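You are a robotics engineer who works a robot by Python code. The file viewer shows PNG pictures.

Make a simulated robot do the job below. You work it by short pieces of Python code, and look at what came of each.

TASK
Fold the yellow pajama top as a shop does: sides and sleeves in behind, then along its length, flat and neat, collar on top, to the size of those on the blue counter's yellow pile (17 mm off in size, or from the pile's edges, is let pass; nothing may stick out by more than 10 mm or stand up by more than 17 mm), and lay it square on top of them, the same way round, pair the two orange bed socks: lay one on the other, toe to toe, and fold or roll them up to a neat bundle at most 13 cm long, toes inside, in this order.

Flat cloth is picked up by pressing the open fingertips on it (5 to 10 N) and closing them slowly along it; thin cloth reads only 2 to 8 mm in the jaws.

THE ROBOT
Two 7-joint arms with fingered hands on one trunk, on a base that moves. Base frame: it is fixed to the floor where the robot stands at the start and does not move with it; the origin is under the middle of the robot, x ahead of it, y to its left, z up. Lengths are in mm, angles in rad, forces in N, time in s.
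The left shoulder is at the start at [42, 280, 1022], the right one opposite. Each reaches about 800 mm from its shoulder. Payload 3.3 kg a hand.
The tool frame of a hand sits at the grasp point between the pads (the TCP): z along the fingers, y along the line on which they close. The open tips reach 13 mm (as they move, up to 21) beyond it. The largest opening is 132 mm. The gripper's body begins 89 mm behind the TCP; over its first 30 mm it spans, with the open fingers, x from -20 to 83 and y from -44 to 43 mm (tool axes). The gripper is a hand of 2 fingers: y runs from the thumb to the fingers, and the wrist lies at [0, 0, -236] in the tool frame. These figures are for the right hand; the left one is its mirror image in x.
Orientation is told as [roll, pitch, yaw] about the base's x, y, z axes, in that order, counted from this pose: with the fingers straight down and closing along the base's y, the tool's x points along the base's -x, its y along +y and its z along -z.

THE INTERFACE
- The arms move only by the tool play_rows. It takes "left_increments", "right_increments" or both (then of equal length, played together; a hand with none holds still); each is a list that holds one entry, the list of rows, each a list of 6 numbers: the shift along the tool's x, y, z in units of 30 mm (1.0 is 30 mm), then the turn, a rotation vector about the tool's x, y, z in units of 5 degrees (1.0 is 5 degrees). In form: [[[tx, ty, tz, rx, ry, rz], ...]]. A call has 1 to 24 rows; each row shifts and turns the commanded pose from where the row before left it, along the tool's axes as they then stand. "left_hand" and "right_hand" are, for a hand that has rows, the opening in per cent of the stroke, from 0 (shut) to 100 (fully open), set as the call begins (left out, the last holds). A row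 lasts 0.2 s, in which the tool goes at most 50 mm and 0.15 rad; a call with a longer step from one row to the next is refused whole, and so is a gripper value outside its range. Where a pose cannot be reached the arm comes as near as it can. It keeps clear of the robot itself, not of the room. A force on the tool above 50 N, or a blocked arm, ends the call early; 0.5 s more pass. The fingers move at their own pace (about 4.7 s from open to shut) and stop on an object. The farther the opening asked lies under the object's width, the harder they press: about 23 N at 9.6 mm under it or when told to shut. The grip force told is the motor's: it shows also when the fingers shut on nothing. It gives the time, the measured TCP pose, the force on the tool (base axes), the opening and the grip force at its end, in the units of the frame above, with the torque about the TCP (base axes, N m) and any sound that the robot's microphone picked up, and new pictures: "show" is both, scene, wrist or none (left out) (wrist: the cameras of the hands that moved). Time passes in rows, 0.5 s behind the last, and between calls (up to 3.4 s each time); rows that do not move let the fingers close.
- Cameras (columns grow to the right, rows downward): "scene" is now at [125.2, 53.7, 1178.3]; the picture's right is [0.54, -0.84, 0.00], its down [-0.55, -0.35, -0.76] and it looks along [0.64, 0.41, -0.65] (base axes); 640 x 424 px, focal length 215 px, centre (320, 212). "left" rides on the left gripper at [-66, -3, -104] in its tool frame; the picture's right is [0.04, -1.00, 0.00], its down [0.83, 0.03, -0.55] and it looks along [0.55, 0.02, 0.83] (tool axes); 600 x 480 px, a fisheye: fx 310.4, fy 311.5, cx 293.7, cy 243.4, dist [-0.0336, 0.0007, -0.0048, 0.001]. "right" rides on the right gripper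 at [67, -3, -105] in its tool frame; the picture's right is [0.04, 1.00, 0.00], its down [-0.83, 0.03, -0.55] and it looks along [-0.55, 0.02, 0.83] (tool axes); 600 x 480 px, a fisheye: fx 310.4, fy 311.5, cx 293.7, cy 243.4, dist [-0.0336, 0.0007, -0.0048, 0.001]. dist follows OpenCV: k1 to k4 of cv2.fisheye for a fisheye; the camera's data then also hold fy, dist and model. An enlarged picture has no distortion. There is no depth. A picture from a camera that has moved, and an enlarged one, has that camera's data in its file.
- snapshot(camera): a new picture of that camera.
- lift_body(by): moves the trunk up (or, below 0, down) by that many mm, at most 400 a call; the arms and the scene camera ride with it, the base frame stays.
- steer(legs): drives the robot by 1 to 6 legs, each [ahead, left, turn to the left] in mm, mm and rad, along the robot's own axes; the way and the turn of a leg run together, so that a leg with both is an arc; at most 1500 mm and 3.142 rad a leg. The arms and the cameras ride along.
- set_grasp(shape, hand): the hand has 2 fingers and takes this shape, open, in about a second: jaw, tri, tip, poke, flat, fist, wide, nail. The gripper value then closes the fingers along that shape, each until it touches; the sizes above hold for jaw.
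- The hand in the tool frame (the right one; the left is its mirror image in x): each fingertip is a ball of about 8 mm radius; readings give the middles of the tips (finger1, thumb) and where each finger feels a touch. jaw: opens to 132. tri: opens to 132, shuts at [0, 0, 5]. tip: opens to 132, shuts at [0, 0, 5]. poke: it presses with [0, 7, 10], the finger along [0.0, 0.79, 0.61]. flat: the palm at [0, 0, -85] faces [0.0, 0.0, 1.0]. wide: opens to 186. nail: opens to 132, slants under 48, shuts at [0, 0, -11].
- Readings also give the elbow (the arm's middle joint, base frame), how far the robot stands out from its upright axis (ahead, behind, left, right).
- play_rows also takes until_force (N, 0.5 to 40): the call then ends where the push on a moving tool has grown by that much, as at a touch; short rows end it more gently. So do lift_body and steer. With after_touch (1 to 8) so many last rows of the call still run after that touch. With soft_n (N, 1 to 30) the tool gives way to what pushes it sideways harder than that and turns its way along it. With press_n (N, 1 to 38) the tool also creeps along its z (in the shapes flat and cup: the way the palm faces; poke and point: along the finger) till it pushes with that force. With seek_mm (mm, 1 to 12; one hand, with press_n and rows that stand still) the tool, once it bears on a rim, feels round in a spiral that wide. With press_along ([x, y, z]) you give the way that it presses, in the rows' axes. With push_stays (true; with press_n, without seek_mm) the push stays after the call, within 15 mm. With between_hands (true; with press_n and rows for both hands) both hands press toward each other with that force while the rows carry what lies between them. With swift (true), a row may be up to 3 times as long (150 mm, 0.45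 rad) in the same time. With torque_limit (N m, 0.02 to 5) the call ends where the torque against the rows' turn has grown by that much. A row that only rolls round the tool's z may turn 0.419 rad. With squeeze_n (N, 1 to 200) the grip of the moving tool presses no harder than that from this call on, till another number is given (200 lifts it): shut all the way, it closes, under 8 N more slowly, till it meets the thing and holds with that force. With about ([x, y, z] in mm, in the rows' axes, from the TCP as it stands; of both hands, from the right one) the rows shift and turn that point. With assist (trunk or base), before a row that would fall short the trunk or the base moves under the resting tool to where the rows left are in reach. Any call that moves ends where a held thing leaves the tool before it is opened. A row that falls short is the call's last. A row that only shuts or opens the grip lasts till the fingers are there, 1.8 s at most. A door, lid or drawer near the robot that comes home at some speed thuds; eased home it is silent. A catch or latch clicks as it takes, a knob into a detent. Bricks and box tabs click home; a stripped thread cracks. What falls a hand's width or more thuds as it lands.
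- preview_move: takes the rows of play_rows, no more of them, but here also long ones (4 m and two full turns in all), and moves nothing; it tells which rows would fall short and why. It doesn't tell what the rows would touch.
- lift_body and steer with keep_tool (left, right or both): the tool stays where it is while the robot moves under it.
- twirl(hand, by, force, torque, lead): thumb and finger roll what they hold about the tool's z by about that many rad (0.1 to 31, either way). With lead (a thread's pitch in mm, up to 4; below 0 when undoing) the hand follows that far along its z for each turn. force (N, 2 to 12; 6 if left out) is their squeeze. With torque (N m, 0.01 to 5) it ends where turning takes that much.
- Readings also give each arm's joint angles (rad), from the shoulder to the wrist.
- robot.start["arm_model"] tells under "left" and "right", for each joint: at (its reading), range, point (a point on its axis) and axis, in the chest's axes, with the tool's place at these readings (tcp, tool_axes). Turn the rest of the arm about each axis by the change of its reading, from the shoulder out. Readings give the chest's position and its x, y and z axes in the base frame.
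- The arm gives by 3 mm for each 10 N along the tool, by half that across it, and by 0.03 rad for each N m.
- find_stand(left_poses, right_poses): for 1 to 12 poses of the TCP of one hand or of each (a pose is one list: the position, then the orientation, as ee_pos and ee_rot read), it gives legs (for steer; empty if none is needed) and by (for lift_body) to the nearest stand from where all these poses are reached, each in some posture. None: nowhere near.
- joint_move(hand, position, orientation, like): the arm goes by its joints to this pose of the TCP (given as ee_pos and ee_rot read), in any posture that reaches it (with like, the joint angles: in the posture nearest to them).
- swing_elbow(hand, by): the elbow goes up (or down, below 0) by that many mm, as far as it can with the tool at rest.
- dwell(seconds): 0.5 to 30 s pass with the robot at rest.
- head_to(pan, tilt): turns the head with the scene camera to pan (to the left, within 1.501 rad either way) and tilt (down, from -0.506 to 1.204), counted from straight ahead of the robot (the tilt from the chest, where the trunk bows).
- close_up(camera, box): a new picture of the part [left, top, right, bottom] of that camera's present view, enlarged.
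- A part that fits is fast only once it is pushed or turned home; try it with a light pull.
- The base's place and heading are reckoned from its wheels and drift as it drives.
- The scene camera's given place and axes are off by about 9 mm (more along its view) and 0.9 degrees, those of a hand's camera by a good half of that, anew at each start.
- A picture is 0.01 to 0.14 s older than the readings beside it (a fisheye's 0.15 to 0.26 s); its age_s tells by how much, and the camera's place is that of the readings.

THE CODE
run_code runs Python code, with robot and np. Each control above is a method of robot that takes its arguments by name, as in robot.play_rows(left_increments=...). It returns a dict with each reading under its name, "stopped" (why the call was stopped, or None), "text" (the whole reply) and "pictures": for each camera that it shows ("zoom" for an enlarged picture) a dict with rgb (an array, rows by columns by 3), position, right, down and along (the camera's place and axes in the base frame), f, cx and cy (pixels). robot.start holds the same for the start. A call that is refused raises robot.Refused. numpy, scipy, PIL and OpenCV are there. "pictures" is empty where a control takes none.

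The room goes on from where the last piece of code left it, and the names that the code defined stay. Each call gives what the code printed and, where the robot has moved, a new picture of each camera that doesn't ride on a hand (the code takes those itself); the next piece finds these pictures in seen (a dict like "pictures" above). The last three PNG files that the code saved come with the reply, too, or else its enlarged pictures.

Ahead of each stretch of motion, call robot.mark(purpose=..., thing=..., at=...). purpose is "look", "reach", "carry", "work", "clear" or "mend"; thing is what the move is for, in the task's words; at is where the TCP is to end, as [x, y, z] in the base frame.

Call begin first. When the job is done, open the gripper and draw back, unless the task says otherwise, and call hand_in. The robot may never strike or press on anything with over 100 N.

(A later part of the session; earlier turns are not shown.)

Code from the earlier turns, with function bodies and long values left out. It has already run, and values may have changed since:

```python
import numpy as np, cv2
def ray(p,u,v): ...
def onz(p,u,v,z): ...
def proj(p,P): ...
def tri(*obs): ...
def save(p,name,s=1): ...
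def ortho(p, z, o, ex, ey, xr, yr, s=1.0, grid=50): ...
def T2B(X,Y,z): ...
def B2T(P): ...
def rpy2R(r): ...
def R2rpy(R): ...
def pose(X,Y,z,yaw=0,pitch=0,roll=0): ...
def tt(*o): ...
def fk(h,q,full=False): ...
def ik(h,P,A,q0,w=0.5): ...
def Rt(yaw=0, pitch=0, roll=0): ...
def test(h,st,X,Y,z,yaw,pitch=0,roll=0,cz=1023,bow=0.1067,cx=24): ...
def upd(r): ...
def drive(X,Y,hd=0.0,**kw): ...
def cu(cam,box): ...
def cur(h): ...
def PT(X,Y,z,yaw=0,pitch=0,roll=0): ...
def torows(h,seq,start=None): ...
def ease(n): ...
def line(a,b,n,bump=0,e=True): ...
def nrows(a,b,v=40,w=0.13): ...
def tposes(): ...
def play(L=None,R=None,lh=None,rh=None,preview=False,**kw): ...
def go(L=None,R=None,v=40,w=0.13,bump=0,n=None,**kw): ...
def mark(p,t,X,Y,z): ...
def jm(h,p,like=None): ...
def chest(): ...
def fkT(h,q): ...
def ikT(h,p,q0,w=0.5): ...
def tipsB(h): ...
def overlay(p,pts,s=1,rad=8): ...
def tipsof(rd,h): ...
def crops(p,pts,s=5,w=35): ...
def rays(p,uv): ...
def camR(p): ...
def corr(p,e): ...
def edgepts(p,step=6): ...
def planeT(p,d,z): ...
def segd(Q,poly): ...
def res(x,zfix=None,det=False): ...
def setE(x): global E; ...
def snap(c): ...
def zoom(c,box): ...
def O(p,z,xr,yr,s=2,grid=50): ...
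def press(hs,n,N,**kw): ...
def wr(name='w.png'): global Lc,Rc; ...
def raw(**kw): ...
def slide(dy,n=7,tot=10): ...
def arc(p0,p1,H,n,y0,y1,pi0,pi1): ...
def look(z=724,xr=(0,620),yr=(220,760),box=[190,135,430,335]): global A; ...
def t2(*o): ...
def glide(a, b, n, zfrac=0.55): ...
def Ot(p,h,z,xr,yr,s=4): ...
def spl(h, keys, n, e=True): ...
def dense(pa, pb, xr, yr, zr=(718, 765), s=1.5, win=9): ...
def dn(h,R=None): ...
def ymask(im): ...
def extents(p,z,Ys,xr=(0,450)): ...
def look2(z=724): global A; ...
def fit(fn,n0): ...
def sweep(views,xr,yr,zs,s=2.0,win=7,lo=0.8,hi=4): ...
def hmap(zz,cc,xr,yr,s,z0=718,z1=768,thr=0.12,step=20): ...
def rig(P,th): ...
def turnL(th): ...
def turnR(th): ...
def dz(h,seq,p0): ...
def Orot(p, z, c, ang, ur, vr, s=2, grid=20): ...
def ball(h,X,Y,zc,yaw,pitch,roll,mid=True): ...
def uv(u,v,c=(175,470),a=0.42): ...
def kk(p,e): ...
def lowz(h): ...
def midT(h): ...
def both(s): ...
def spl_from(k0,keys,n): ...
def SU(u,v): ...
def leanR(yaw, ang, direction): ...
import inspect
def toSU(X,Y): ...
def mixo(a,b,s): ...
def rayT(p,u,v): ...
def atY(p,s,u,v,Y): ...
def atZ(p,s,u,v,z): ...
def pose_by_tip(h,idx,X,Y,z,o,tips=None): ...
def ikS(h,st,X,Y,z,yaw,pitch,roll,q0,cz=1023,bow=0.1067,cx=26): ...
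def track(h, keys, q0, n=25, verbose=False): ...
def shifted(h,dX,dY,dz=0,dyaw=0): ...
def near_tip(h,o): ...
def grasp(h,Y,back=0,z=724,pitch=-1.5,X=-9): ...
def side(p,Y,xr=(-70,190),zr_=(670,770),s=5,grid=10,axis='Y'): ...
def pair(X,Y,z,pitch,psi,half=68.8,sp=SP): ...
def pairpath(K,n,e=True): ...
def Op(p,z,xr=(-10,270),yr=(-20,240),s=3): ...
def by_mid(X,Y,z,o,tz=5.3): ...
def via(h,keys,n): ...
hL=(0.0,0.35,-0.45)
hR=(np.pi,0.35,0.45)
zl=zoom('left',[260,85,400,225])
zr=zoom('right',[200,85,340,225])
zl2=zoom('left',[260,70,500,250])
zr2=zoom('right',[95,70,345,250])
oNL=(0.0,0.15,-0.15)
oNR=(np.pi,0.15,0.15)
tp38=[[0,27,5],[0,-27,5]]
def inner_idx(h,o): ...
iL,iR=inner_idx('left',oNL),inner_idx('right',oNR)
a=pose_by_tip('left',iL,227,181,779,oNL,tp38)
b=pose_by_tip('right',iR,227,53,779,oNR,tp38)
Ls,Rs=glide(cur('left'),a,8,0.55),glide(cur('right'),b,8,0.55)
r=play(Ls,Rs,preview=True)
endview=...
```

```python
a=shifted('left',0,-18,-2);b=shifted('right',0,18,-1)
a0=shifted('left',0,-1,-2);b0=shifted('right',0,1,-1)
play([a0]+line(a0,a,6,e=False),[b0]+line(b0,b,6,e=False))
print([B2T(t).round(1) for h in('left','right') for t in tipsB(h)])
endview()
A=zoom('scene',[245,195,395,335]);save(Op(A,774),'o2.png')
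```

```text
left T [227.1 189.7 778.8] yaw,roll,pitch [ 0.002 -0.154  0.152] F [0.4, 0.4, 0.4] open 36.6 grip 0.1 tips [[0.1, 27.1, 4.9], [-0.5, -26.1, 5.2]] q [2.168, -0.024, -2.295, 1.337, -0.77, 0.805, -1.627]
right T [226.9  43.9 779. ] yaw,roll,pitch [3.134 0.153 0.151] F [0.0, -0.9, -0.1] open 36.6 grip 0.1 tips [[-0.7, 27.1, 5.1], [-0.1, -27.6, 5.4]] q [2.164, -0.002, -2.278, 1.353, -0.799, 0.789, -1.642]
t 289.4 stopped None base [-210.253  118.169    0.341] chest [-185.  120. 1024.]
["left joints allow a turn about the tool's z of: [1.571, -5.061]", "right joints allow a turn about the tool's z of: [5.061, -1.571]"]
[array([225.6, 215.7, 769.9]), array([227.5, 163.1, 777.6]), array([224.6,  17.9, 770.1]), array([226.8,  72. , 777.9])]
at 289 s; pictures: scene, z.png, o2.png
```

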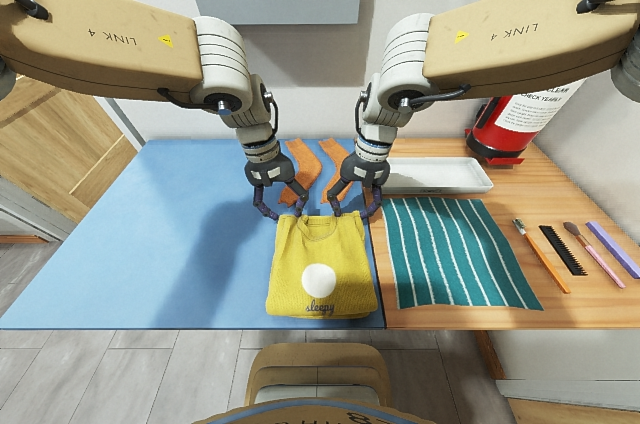

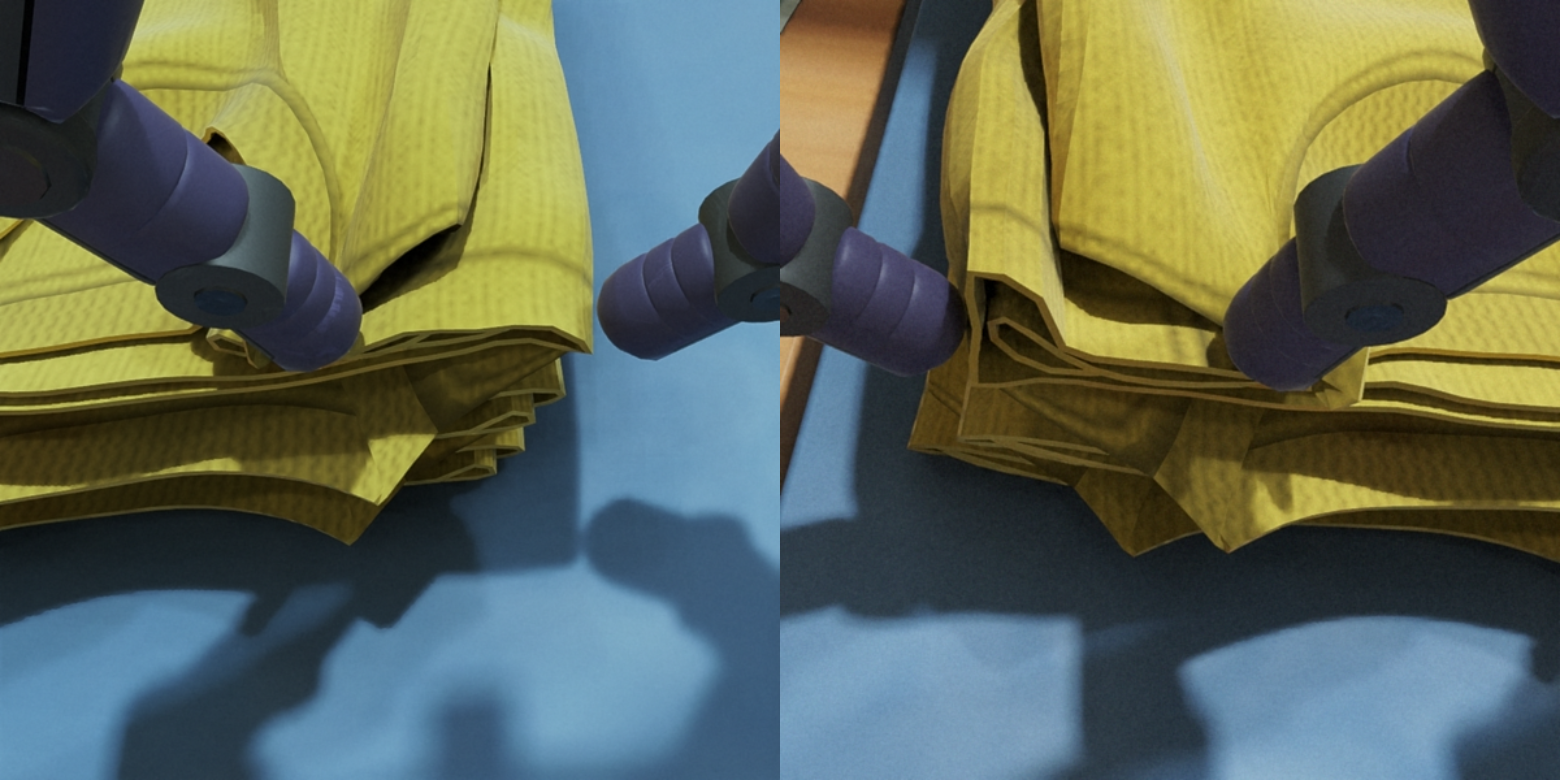

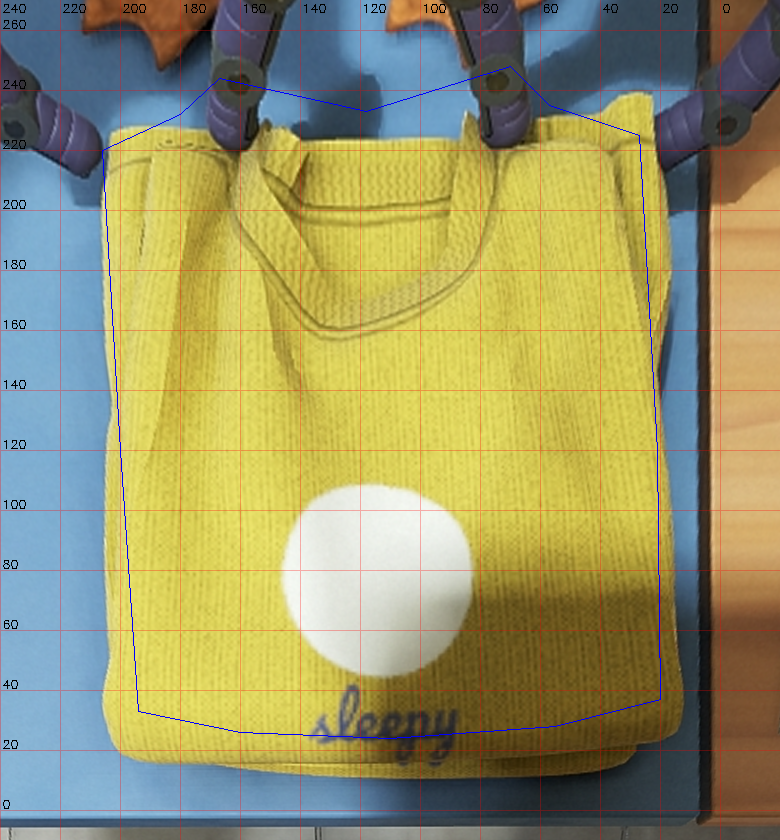

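```python
r0=cur('right')
k=[shifted('right',0,-2,6),shifted('right',0,-14,8),shifted('right',0,-21,4),shifted('right',-0.5,-21,-1.5),shifted('right',-0.5,-20,-2)]
e_=shifted('right',-0.5,-1,-2)
pin=shifted('left',0,0,-1)
play([pin]*11,k+line(k[-1],e_,6,e=False))
print([B2T(t).round(1) for h in('left','right') for t in tipsB(h)])
endview()
A=zoom('scene',[245,195,395,335]);save(Op(A,774),'o2.png')
```

```text
left T [227.4 189.6 777.6] yaw,roll,pitch [ 0.002 -0.154  0.152] F [0.1, 0.5, 0.8] open 38.1 grip 0.0 tips [[0.1, 27.1, 4.9], [0.5, -27.7, 4.4]] q [2.164, -0.026, -2.295, 1.335, -0.768, 0.803, -1.627]
right T [226.8  42.5 777.3] yaw,roll,pitch [3.134 0.153 0.151] F [0.2, -0.5, -0.5] open 39.0 grip 0.1 tips [[-0.7, 27.1, 5.1], [0.3, -27.5, 3.2]] q [2.161, 0.002, -2.279, 1.356, -0.799, 0.784, -1.644]
t 292.0 stopped None base [-210.253  118.169    0.341] chest [-185.  120. 1024.]
["left joints allow a turn about the tool's z of: [1.571, -5.061]", "right joints allow a turn about the tool's z of: [5.061, -1.571]"]
[array([225.9, 215.6, 768.7]), array([226.9, 161.5, 777.6]), array([224.5,  16.5, 768.4]), array([227.5,  70.2, 778.2])]
at 292 s; pictures: scene, z.png, o2.png
```

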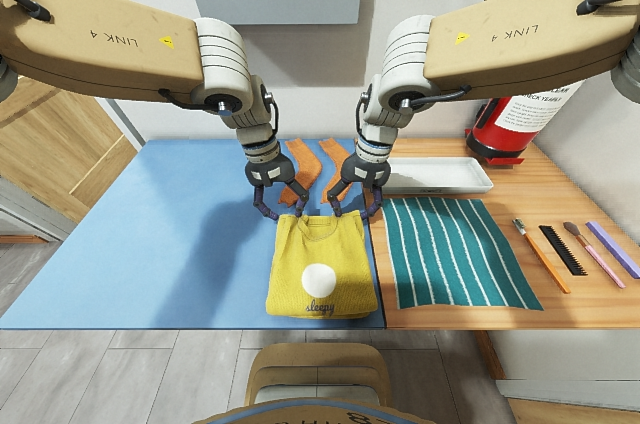

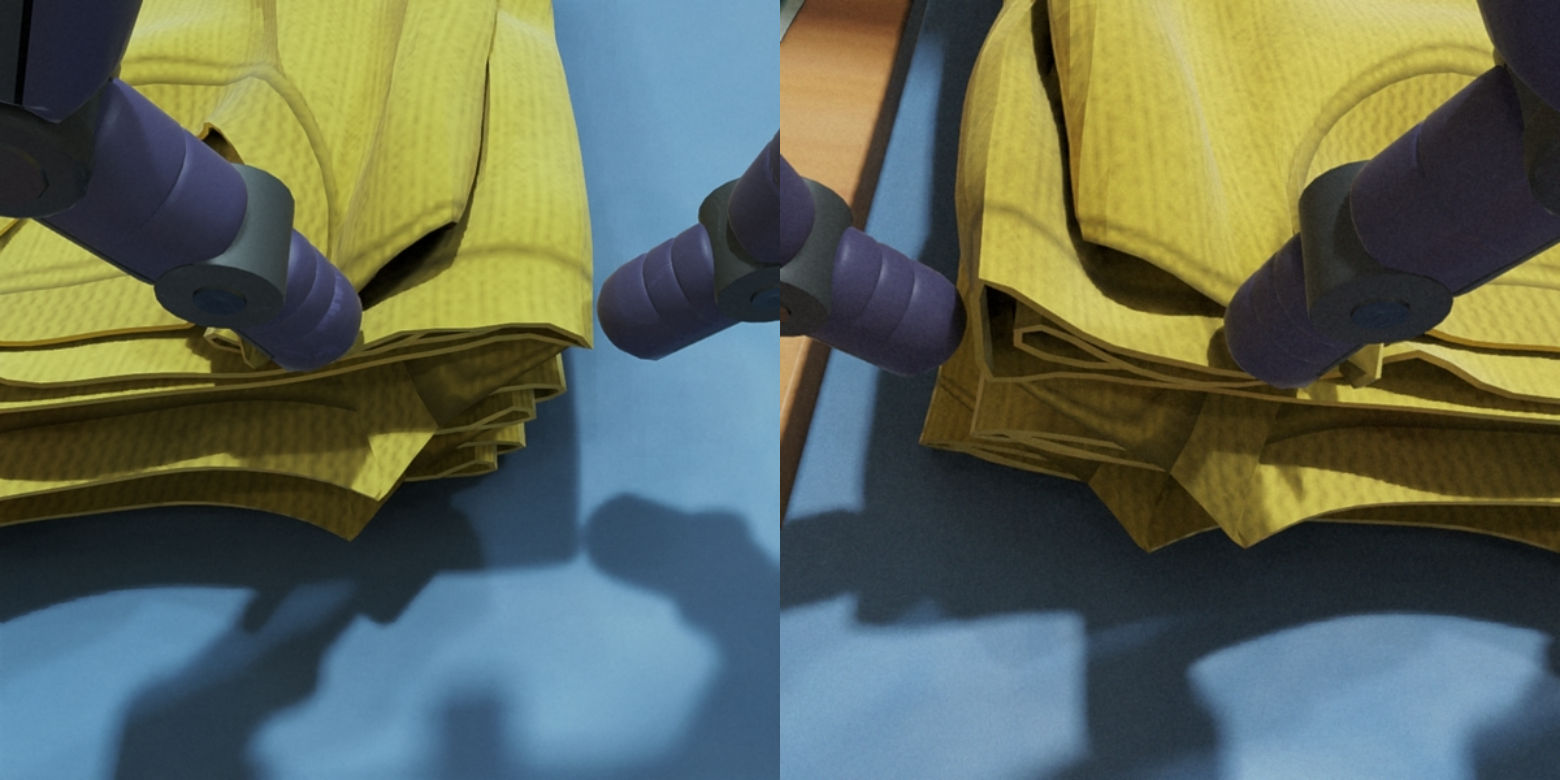

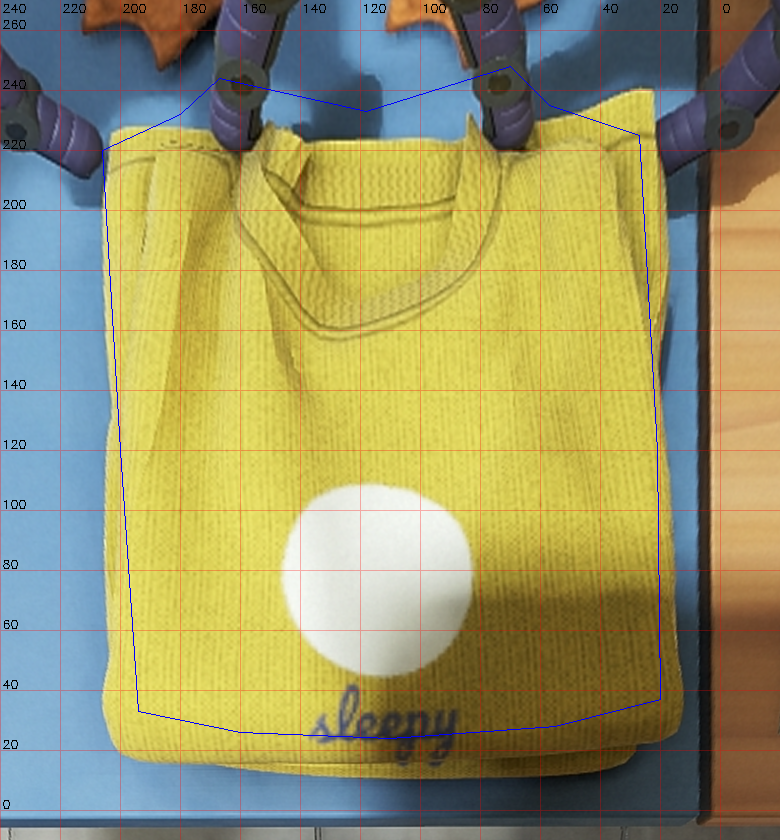

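```python
kL=[(227,190,792,*oNL),(220,172,808,0.0,0.15,-0.2)]
kR=[(227,42,792,*oNR),(220,62,808,np.pi,0.15,0.2)]
play(spl('left',kL,6),spl('right',kR,6),lh=20,rh=20)
def endview():
    global zl,zr
    zl=zoom('left',[190,70,450,270]);zr=zoom('right',[150,70,410,270])
    save(np.hstack([cv2.resize(np.ascontiguousarray(zl['rgb'][::-1,::-1]),(780,780)),cv2.resize(np.ascontiguousarray(zr['rgb'][::-1,::-1]),(780,780))]),'z.png')
endview()
A=zoom('scene',[245,195,395,335]);save(Op(A,778),'o2.png')
save(np.hstack([Op(zl,778,(150,260),(-5,225),3.3),Op(zr,778,(150,260),(-5,225),3.3)]),'o1.png')
```

```text
left T [224.2 183.7 798.6] yaw,roll,pitch [-0.    -0.162  0.143] F [0.6, -0.1, 0.3] open 24.3 grip 0.0 tips [[-0.5, 19.5, 4.6], [-0.4, -22.0, 4.7]] q [2.21, -0.021, -2.267, 1.354, -0.784, 0.824, -1.611]
right T [224.1  48.2 798.9] yaw,roll,pitch [-3.137  0.168  0.153] F [0.1, -0.4, -0.2] open 26.1 grip 0.1 tips [[-0.2, 21.7, 5.9], [0.6, -21.6, 4.6]] q [2.203, 0.009, -2.255, 1.363, -0.81, 0.822, -1.644]
t 293.2 stopped stopped in row 5 (right hand): the held thing left the tool; the commanded pose is now the measured one base [-210.253  118.169    0.341] chest [-186.  120. 1024.]
["left joints allow a turn about the tool's z of: [1.571, -5.061]", "right joints allow a turn about the tool's z of: [5.061, -1.571]", 'stopped in row 5 (right hand): the held thing left the tool; the commanded pose is now the measured one']
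at 293 s; pictures: scene, z.png, o2.png, o1.png
```

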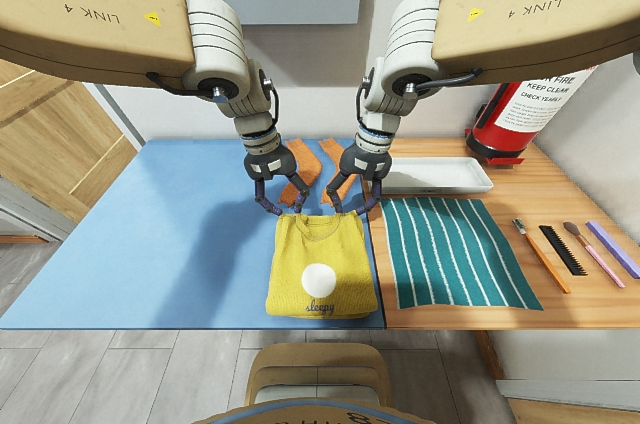

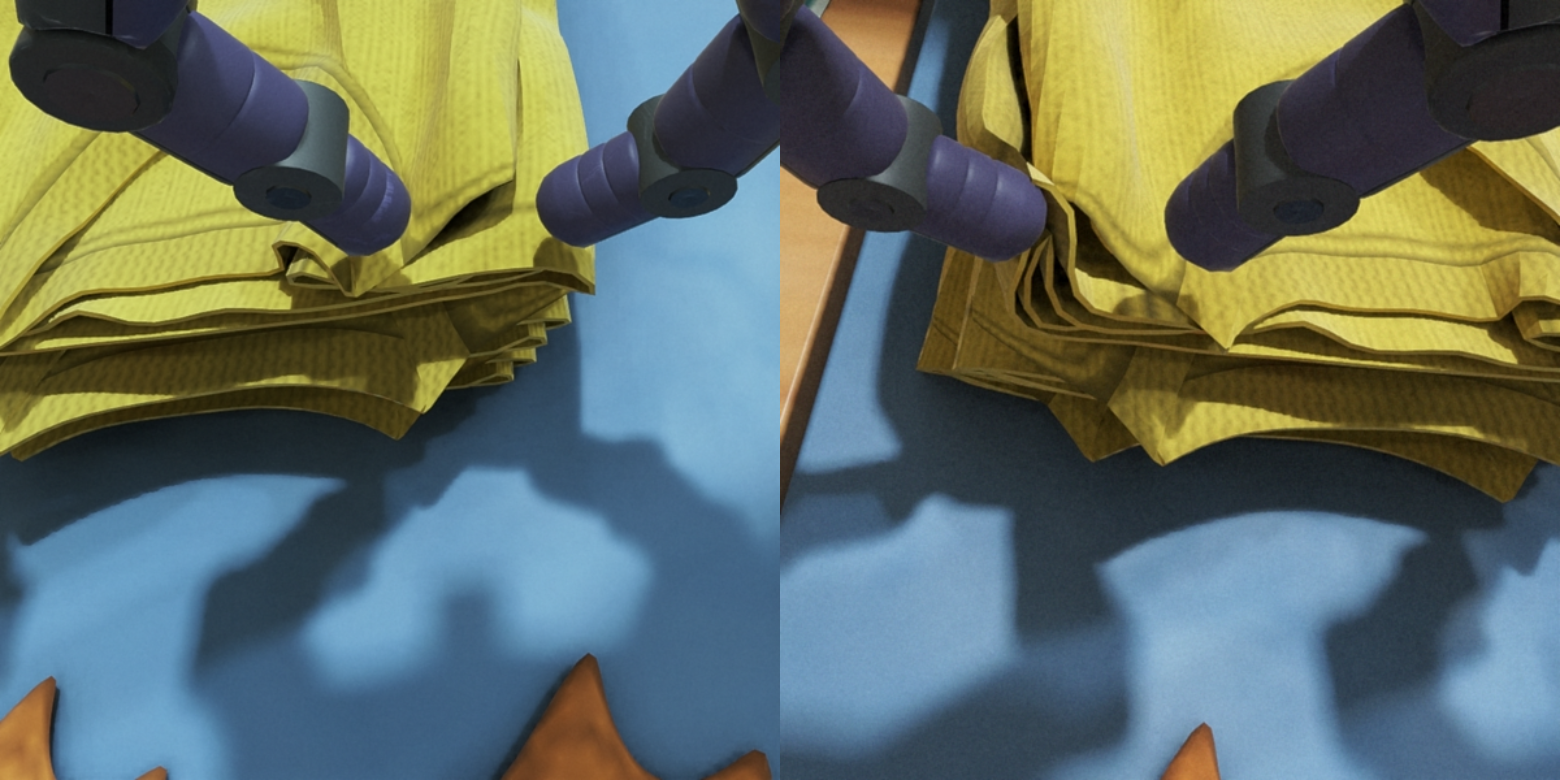

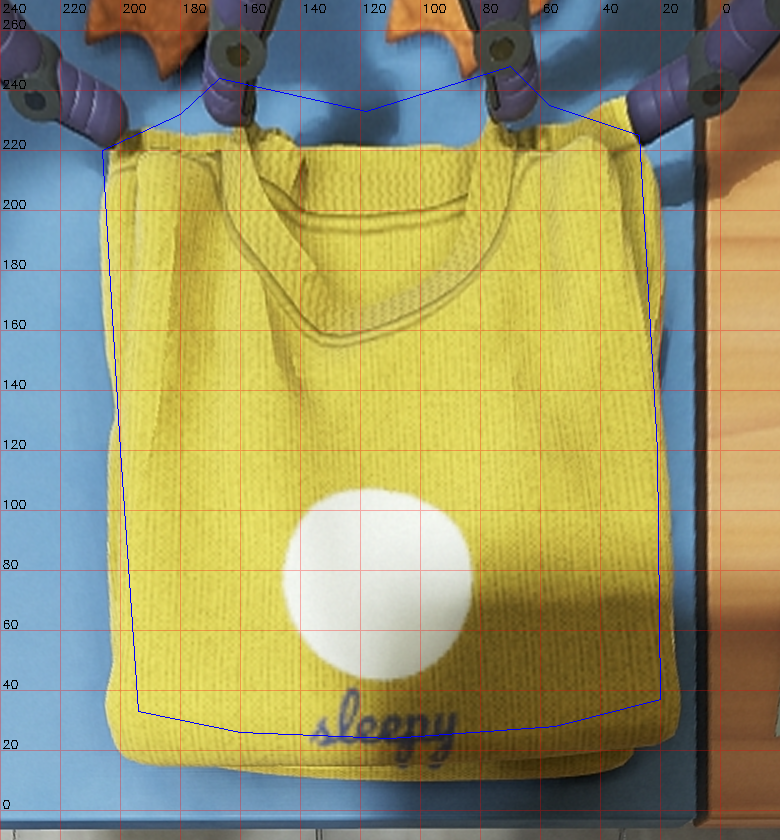

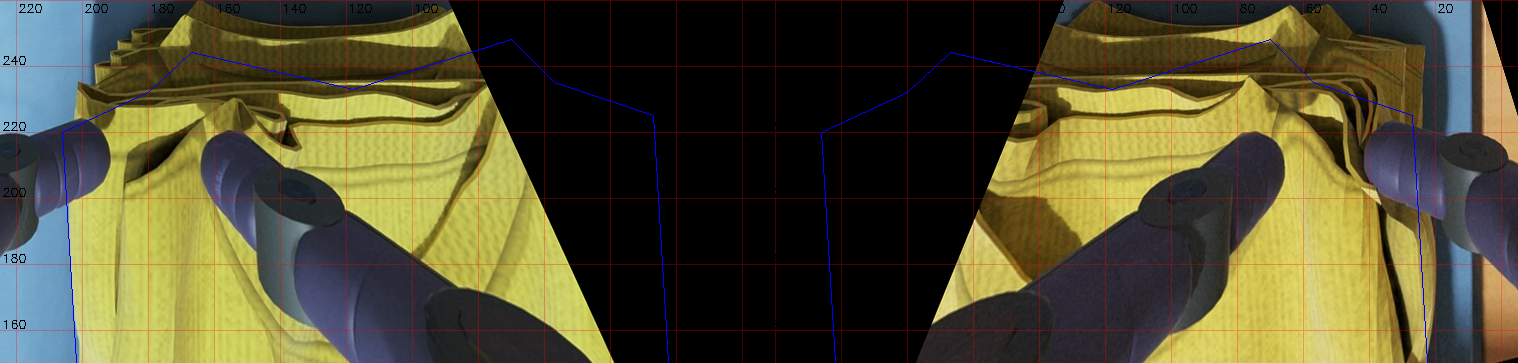

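```python
kL=[(224,181,806,*oNL),(222,172,814,0.0,0.15,-0.17),(219,163,812,0.0,0.15,-0.17)]
kR=[(232,40,806,*oNR),(230,52,820,np.pi,0.15,0.17),(219,72,812,np.pi,0.15,0.17)]
play(spl('left',kL,7),spl('right',kR,7))
endview()
A=zoom('scene',[245,195,395,335]);save(Op(A,778),'o2.png')
save(np.vstack([side(zl,226,(0,230),(740,810),6,axis='X'),side(zr,226,(0,230),(740,810),6,axis='X')]),'o1.png')
```

```text
left T [219.  166.3 810.8] yaw,roll,pitch [ 0.    -0.176  0.147] F [-6.0, 11.0, -3.3] open 21.6 grip 0.0 tips [[0.0, 21.0, 5.3], [-0.3, -17.2, 3.7]] q [2.225, -0.044, -2.232, 1.34, -0.794, 0.843, -1.583]
right T [221.4  68.8 813.3] yaw,roll,pitch [3.131 0.185 0.15 ] F [6.2, -11.4, 3.0] open 24.0 grip 0.1 tips [[0.4, 21.6, 4.3], [0.0, -19.8, 3.8]] q [2.218, -0.021, -2.215, 1.337, -0.824, 0.841, -1.602]
t 295.2 stopped None base [-210.253  118.169    0.341] chest [-185.  120. 1024.]
["left joints allow a turn about the tool's z of: [1.745, -4.887]", "right joints allow a turn about the tool's z of: [4.887, -1.745]"]
at 295 s; pictures: scene, z.png, o2.png, o1.png
```

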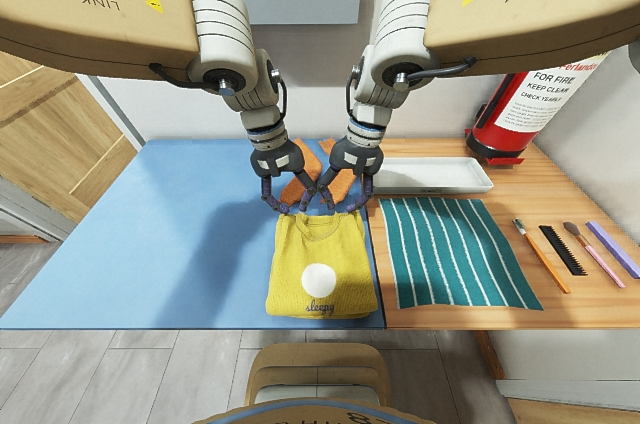

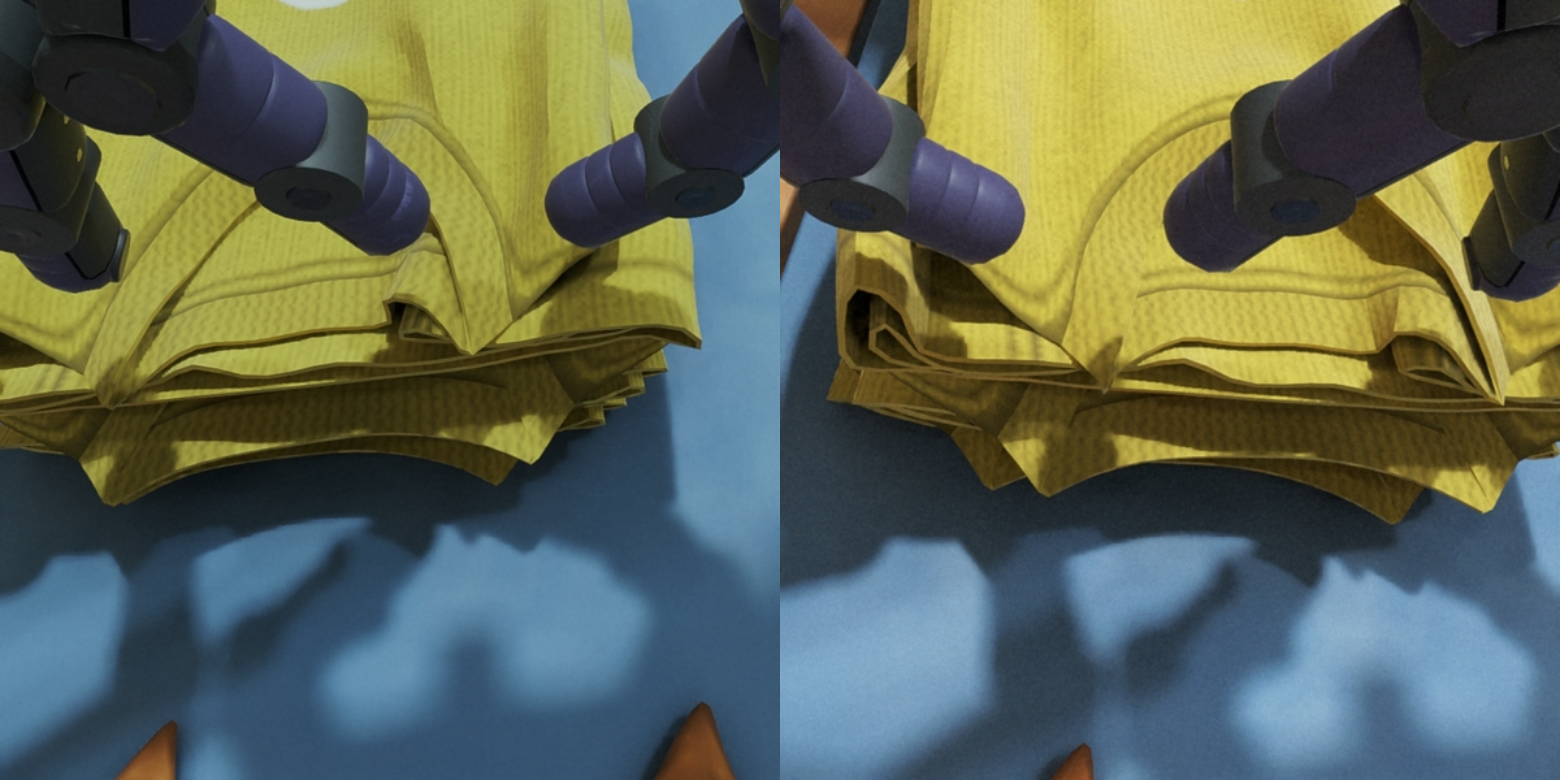

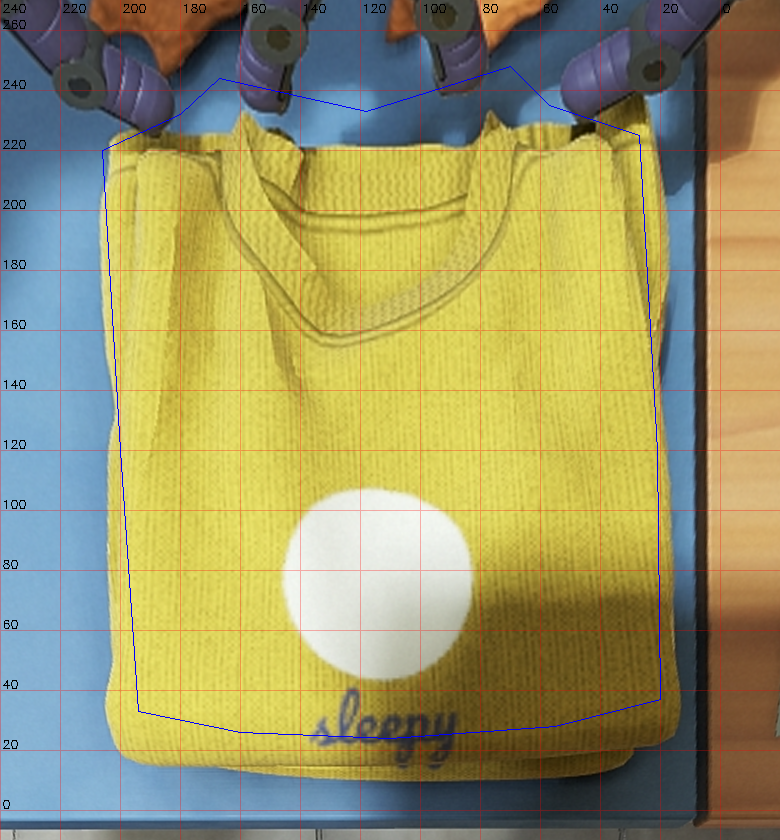

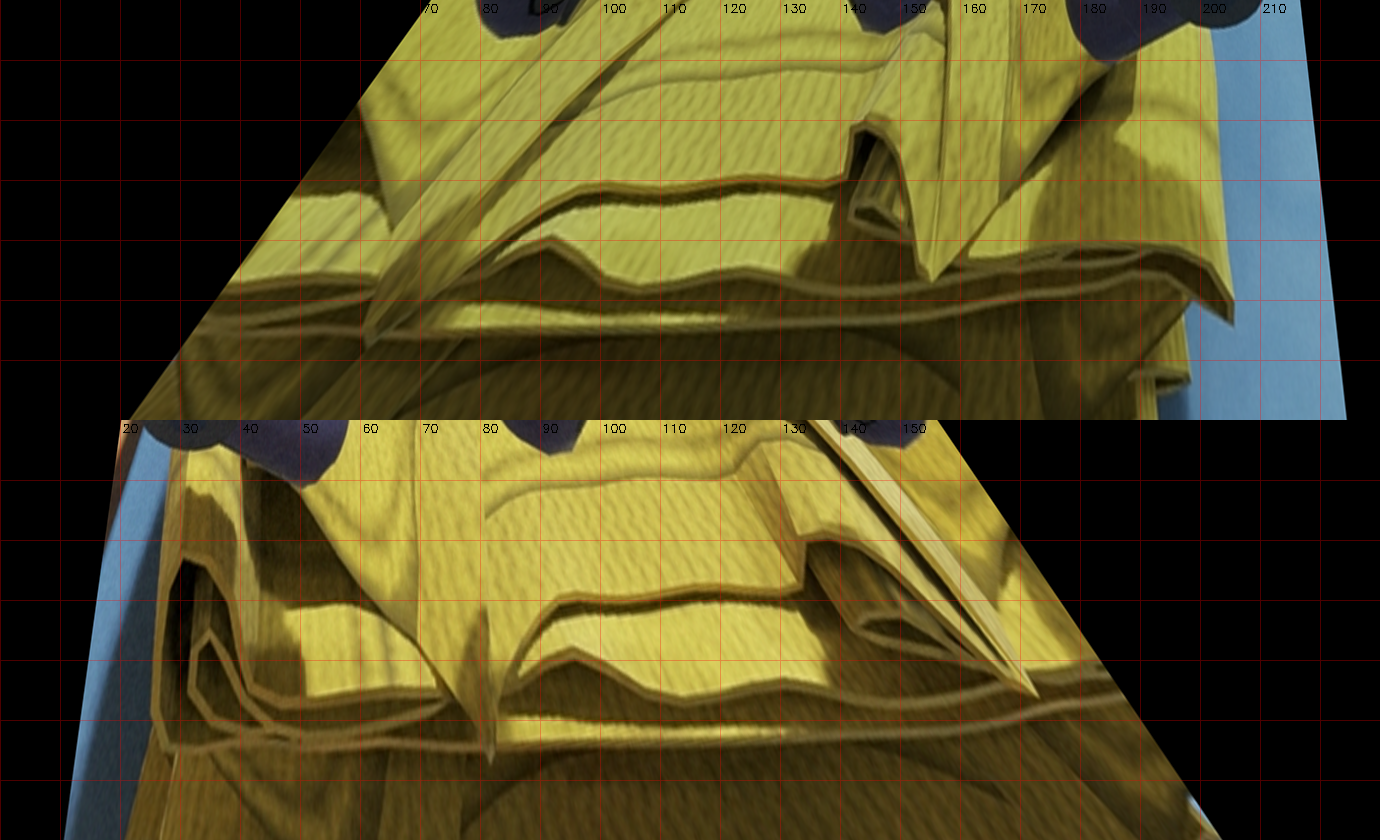

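```python
mark('mend','folded yellow pajama top',225,215,825)
a=PT(226,212,822,0.0,0.15,-0.25);b=PT(228,22,824,np.pi,0.15,0.25)
play(line(cur('left'),a,5),line(cur('right'),b,5))
wr()
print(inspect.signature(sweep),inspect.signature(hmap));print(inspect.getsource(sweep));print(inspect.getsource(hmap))
```

```text
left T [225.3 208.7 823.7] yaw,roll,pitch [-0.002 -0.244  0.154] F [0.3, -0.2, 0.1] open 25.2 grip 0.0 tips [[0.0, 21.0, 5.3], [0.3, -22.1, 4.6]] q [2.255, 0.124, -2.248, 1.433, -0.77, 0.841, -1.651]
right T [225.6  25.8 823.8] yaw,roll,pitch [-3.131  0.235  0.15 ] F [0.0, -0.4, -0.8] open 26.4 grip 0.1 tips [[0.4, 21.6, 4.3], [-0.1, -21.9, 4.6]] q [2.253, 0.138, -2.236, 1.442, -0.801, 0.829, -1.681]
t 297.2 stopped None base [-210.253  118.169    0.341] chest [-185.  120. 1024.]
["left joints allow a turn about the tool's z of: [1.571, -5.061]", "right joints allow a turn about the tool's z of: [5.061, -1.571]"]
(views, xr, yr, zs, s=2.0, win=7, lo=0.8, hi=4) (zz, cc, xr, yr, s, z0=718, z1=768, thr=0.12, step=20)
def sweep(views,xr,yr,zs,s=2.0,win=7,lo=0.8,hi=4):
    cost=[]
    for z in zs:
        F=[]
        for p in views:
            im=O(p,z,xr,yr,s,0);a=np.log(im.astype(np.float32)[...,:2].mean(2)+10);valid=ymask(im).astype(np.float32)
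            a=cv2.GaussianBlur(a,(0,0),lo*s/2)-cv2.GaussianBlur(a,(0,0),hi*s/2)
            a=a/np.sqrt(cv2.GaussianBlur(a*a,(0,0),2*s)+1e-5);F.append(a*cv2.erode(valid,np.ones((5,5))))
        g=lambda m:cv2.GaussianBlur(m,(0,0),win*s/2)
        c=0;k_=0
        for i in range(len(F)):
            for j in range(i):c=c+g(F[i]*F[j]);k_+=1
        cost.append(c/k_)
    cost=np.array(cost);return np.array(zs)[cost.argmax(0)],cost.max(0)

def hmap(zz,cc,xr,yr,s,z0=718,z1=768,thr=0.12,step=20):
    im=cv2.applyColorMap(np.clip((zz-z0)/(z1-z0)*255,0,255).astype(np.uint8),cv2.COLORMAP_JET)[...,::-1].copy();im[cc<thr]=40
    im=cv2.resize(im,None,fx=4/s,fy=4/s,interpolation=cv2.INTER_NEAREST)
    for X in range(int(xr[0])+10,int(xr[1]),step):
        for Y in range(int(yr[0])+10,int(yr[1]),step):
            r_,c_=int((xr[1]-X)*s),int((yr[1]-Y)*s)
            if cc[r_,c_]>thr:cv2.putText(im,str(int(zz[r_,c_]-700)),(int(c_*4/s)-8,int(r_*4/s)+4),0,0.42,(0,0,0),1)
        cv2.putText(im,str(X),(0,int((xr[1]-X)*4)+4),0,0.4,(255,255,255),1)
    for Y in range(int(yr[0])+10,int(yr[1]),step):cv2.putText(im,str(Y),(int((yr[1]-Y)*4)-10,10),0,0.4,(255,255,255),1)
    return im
at 297 s; pictures: scene, w.png
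```

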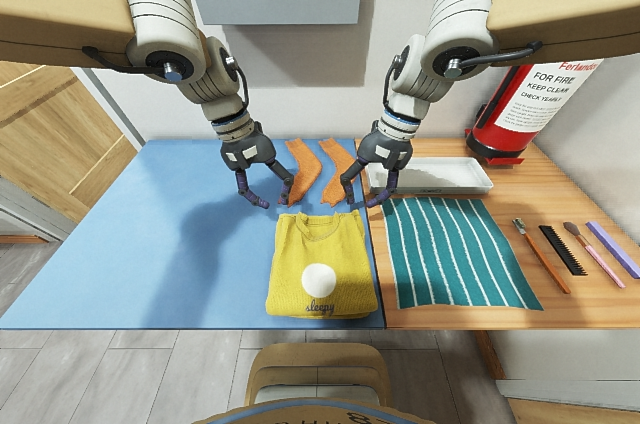

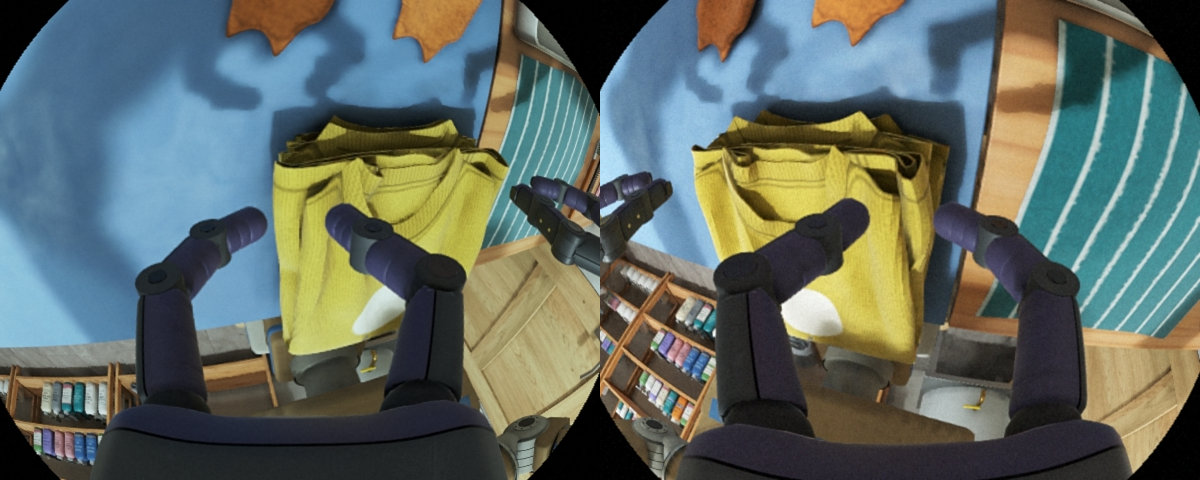

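```python
zl=zoom('left',[260,110,515,365]);zr=zoom('right',[85,110,340,365]);A=zoom('scene',[255,203,385,322])
xr,yr=(10,240),(0,220)
zz,cc=sweep([zl,zr,A],xr,yr,np.arange(760,808,1.0),3.0,6)
save(np.hstack([hmap(zz,cc,xr,yr,3.0,765,805,0.08,12)]),'o1.png')
save(np.hstack([cv2.resize(np.ascontiguousarray(zl['rgb'][::-1,::-1]),(780,780)),cv2.resize(np.ascontiguousarray(zr['rgb'][::-1,::-1]),(780,780))]),'z.png')
```

```text
at 297 s; pictures: o1.png, z.png
```

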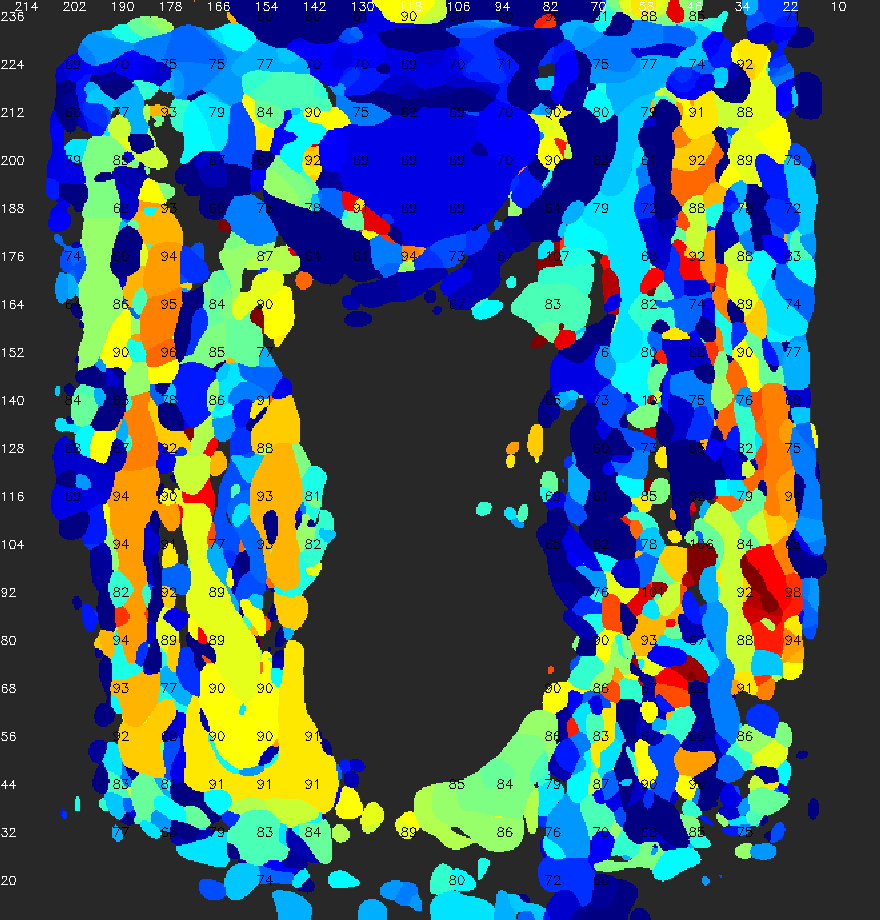

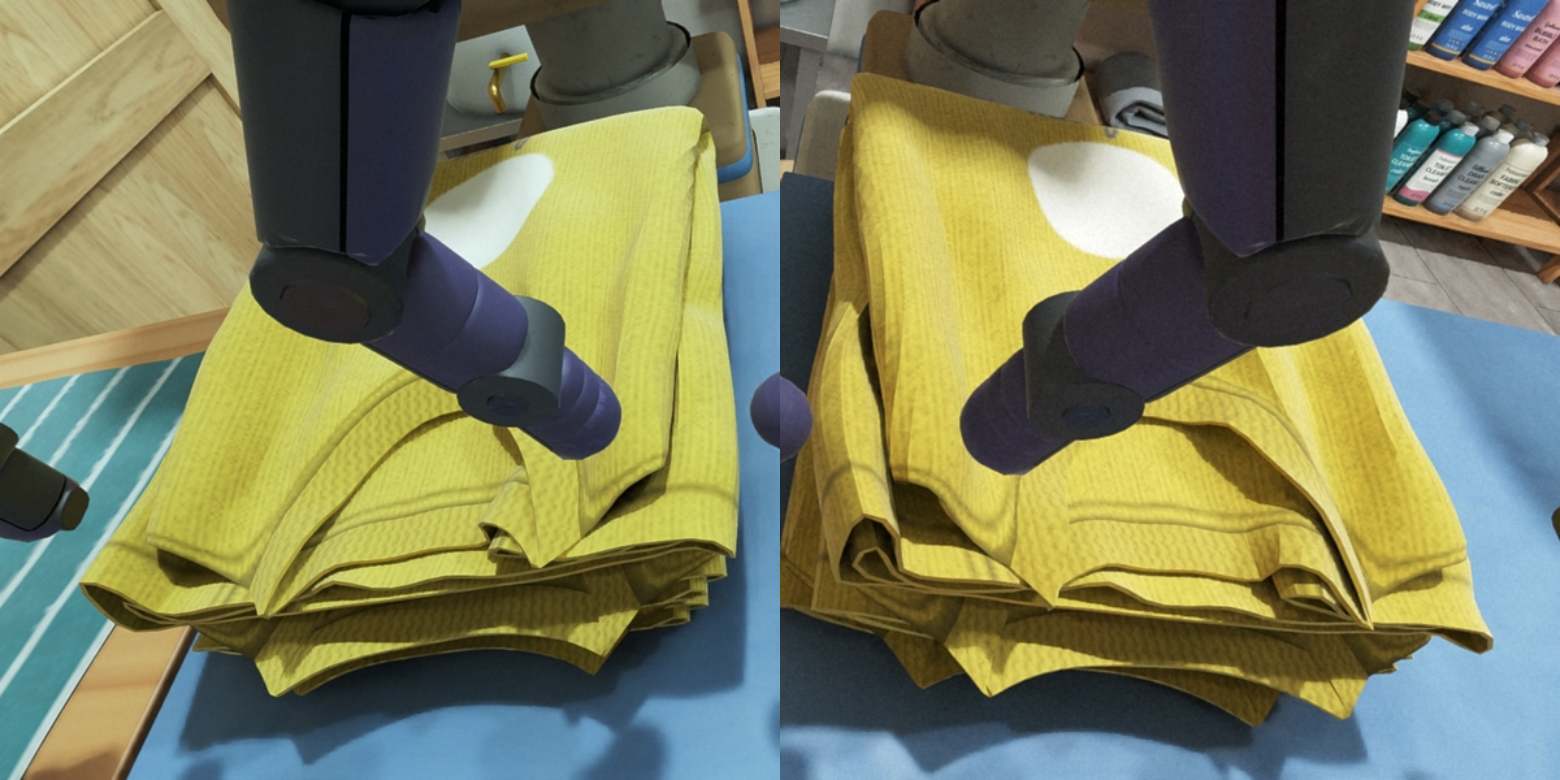

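```python
oNR=(np.pi,0.15,0.08);tp50=[[0,33,5],[0,-33,5]]
a=pose_by_tip('left',1,224,181,777.5,oNL);b=pose_by_tip('right',1,226,52,777,oNR,tp50)
mark('mend','folded yellow pajama top: draw the right hem flap in',226,47,779)
play(glide(cur('left'),a,8,0.5),glide(cur('right'),b,8,0.5),rh=38)
print([B2T(t).round(1) for h in('left','right') for t in tipsB(h)])
b2=shifted('right',0,26,-0.5)
play(None,line(cur('right'),b2,8,e=False))
print([B2T(t).round(1) for h in('left','right') for t in tipsB(h)])
endview()
A=zoom('scene',[245,195,395,335]);save(Op(A,774),'o2.png')
```

```text
left T [225.2 203.8 779. ] yaw,roll,pitch [ 0.001 -0.15   0.147] F [0.4, 0.0, 0.6] open 25.2 grip 0.1 tips [[0.0, 21.0, 5.3], [0.3, -22.1, 4.6]] q [2.178, 0.016, -2.293, 1.388, -0.778, 0.778, -1.639]
right T [226.2  18.9 778.7] yaw,roll,pitch [3.139 0.084 0.148] F [-0.1, -0.4, -0.2] open 49.5 grip 0.1 tips [[0.0, 32.7, 4.7], [-0.4, -33.0, 5.1]] q [2.166, 0.005, -2.272, 1.356, -0.906, 0.778, -1.724]
t 299.3 stopped None base [-210.253  118.169    0.341] chest [-185.  120. 1025.]
["left joints allow a turn about the tool's z of: [1.571, -5.061]", "right joints allow a turn about the tool's z of: [5.061, -1.396]"]
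[array([223.9, 223.8, 770.7]), array([224.7, 181.3, 777.8]), array([225. , -13.3, 771.4]), array([225.5,  52.2, 776.5])]
left T [225.2 203.9 779. ] yaw,roll,pitch [ 0.001 -0.15   0.147] F [0.4, -0.1, 0.4] open 25.2 grip 0.0 tips [[0.0, 21.0, 5.3], [0.3, -22.1, 4.6]] q [2.178, 0.017, -2.293, 1.388, -0.778, 0.778, -1.639]
right T [226.8  44.8 778.5] yaw,roll,pitch [3.141 0.082 0.148] F [0.3, -0.5, -0.4] open 49.5 grip 0.0 tips [[0.0, 32.7, 4.7], [-0.4, -33.0, 5.1]] q [2.15, -0.072, -2.264, 1.279, -0.909, 0.808, -1.702]
t 301.2 stopped None base [-210.253  118.169    0.341] chest [-185.  120. 1025.]
["right joints allow a turn about the tool's z of: [5.061, -1.571]"]
[array([223.9, 223.9, 770.7]), array([224.7, 181.4, 777.8]), array([225.7,  12.6, 771.2]), array([226. ,  78.1, 776.2])]
at 302 s; pictures: scene, z.png, o2.png
```

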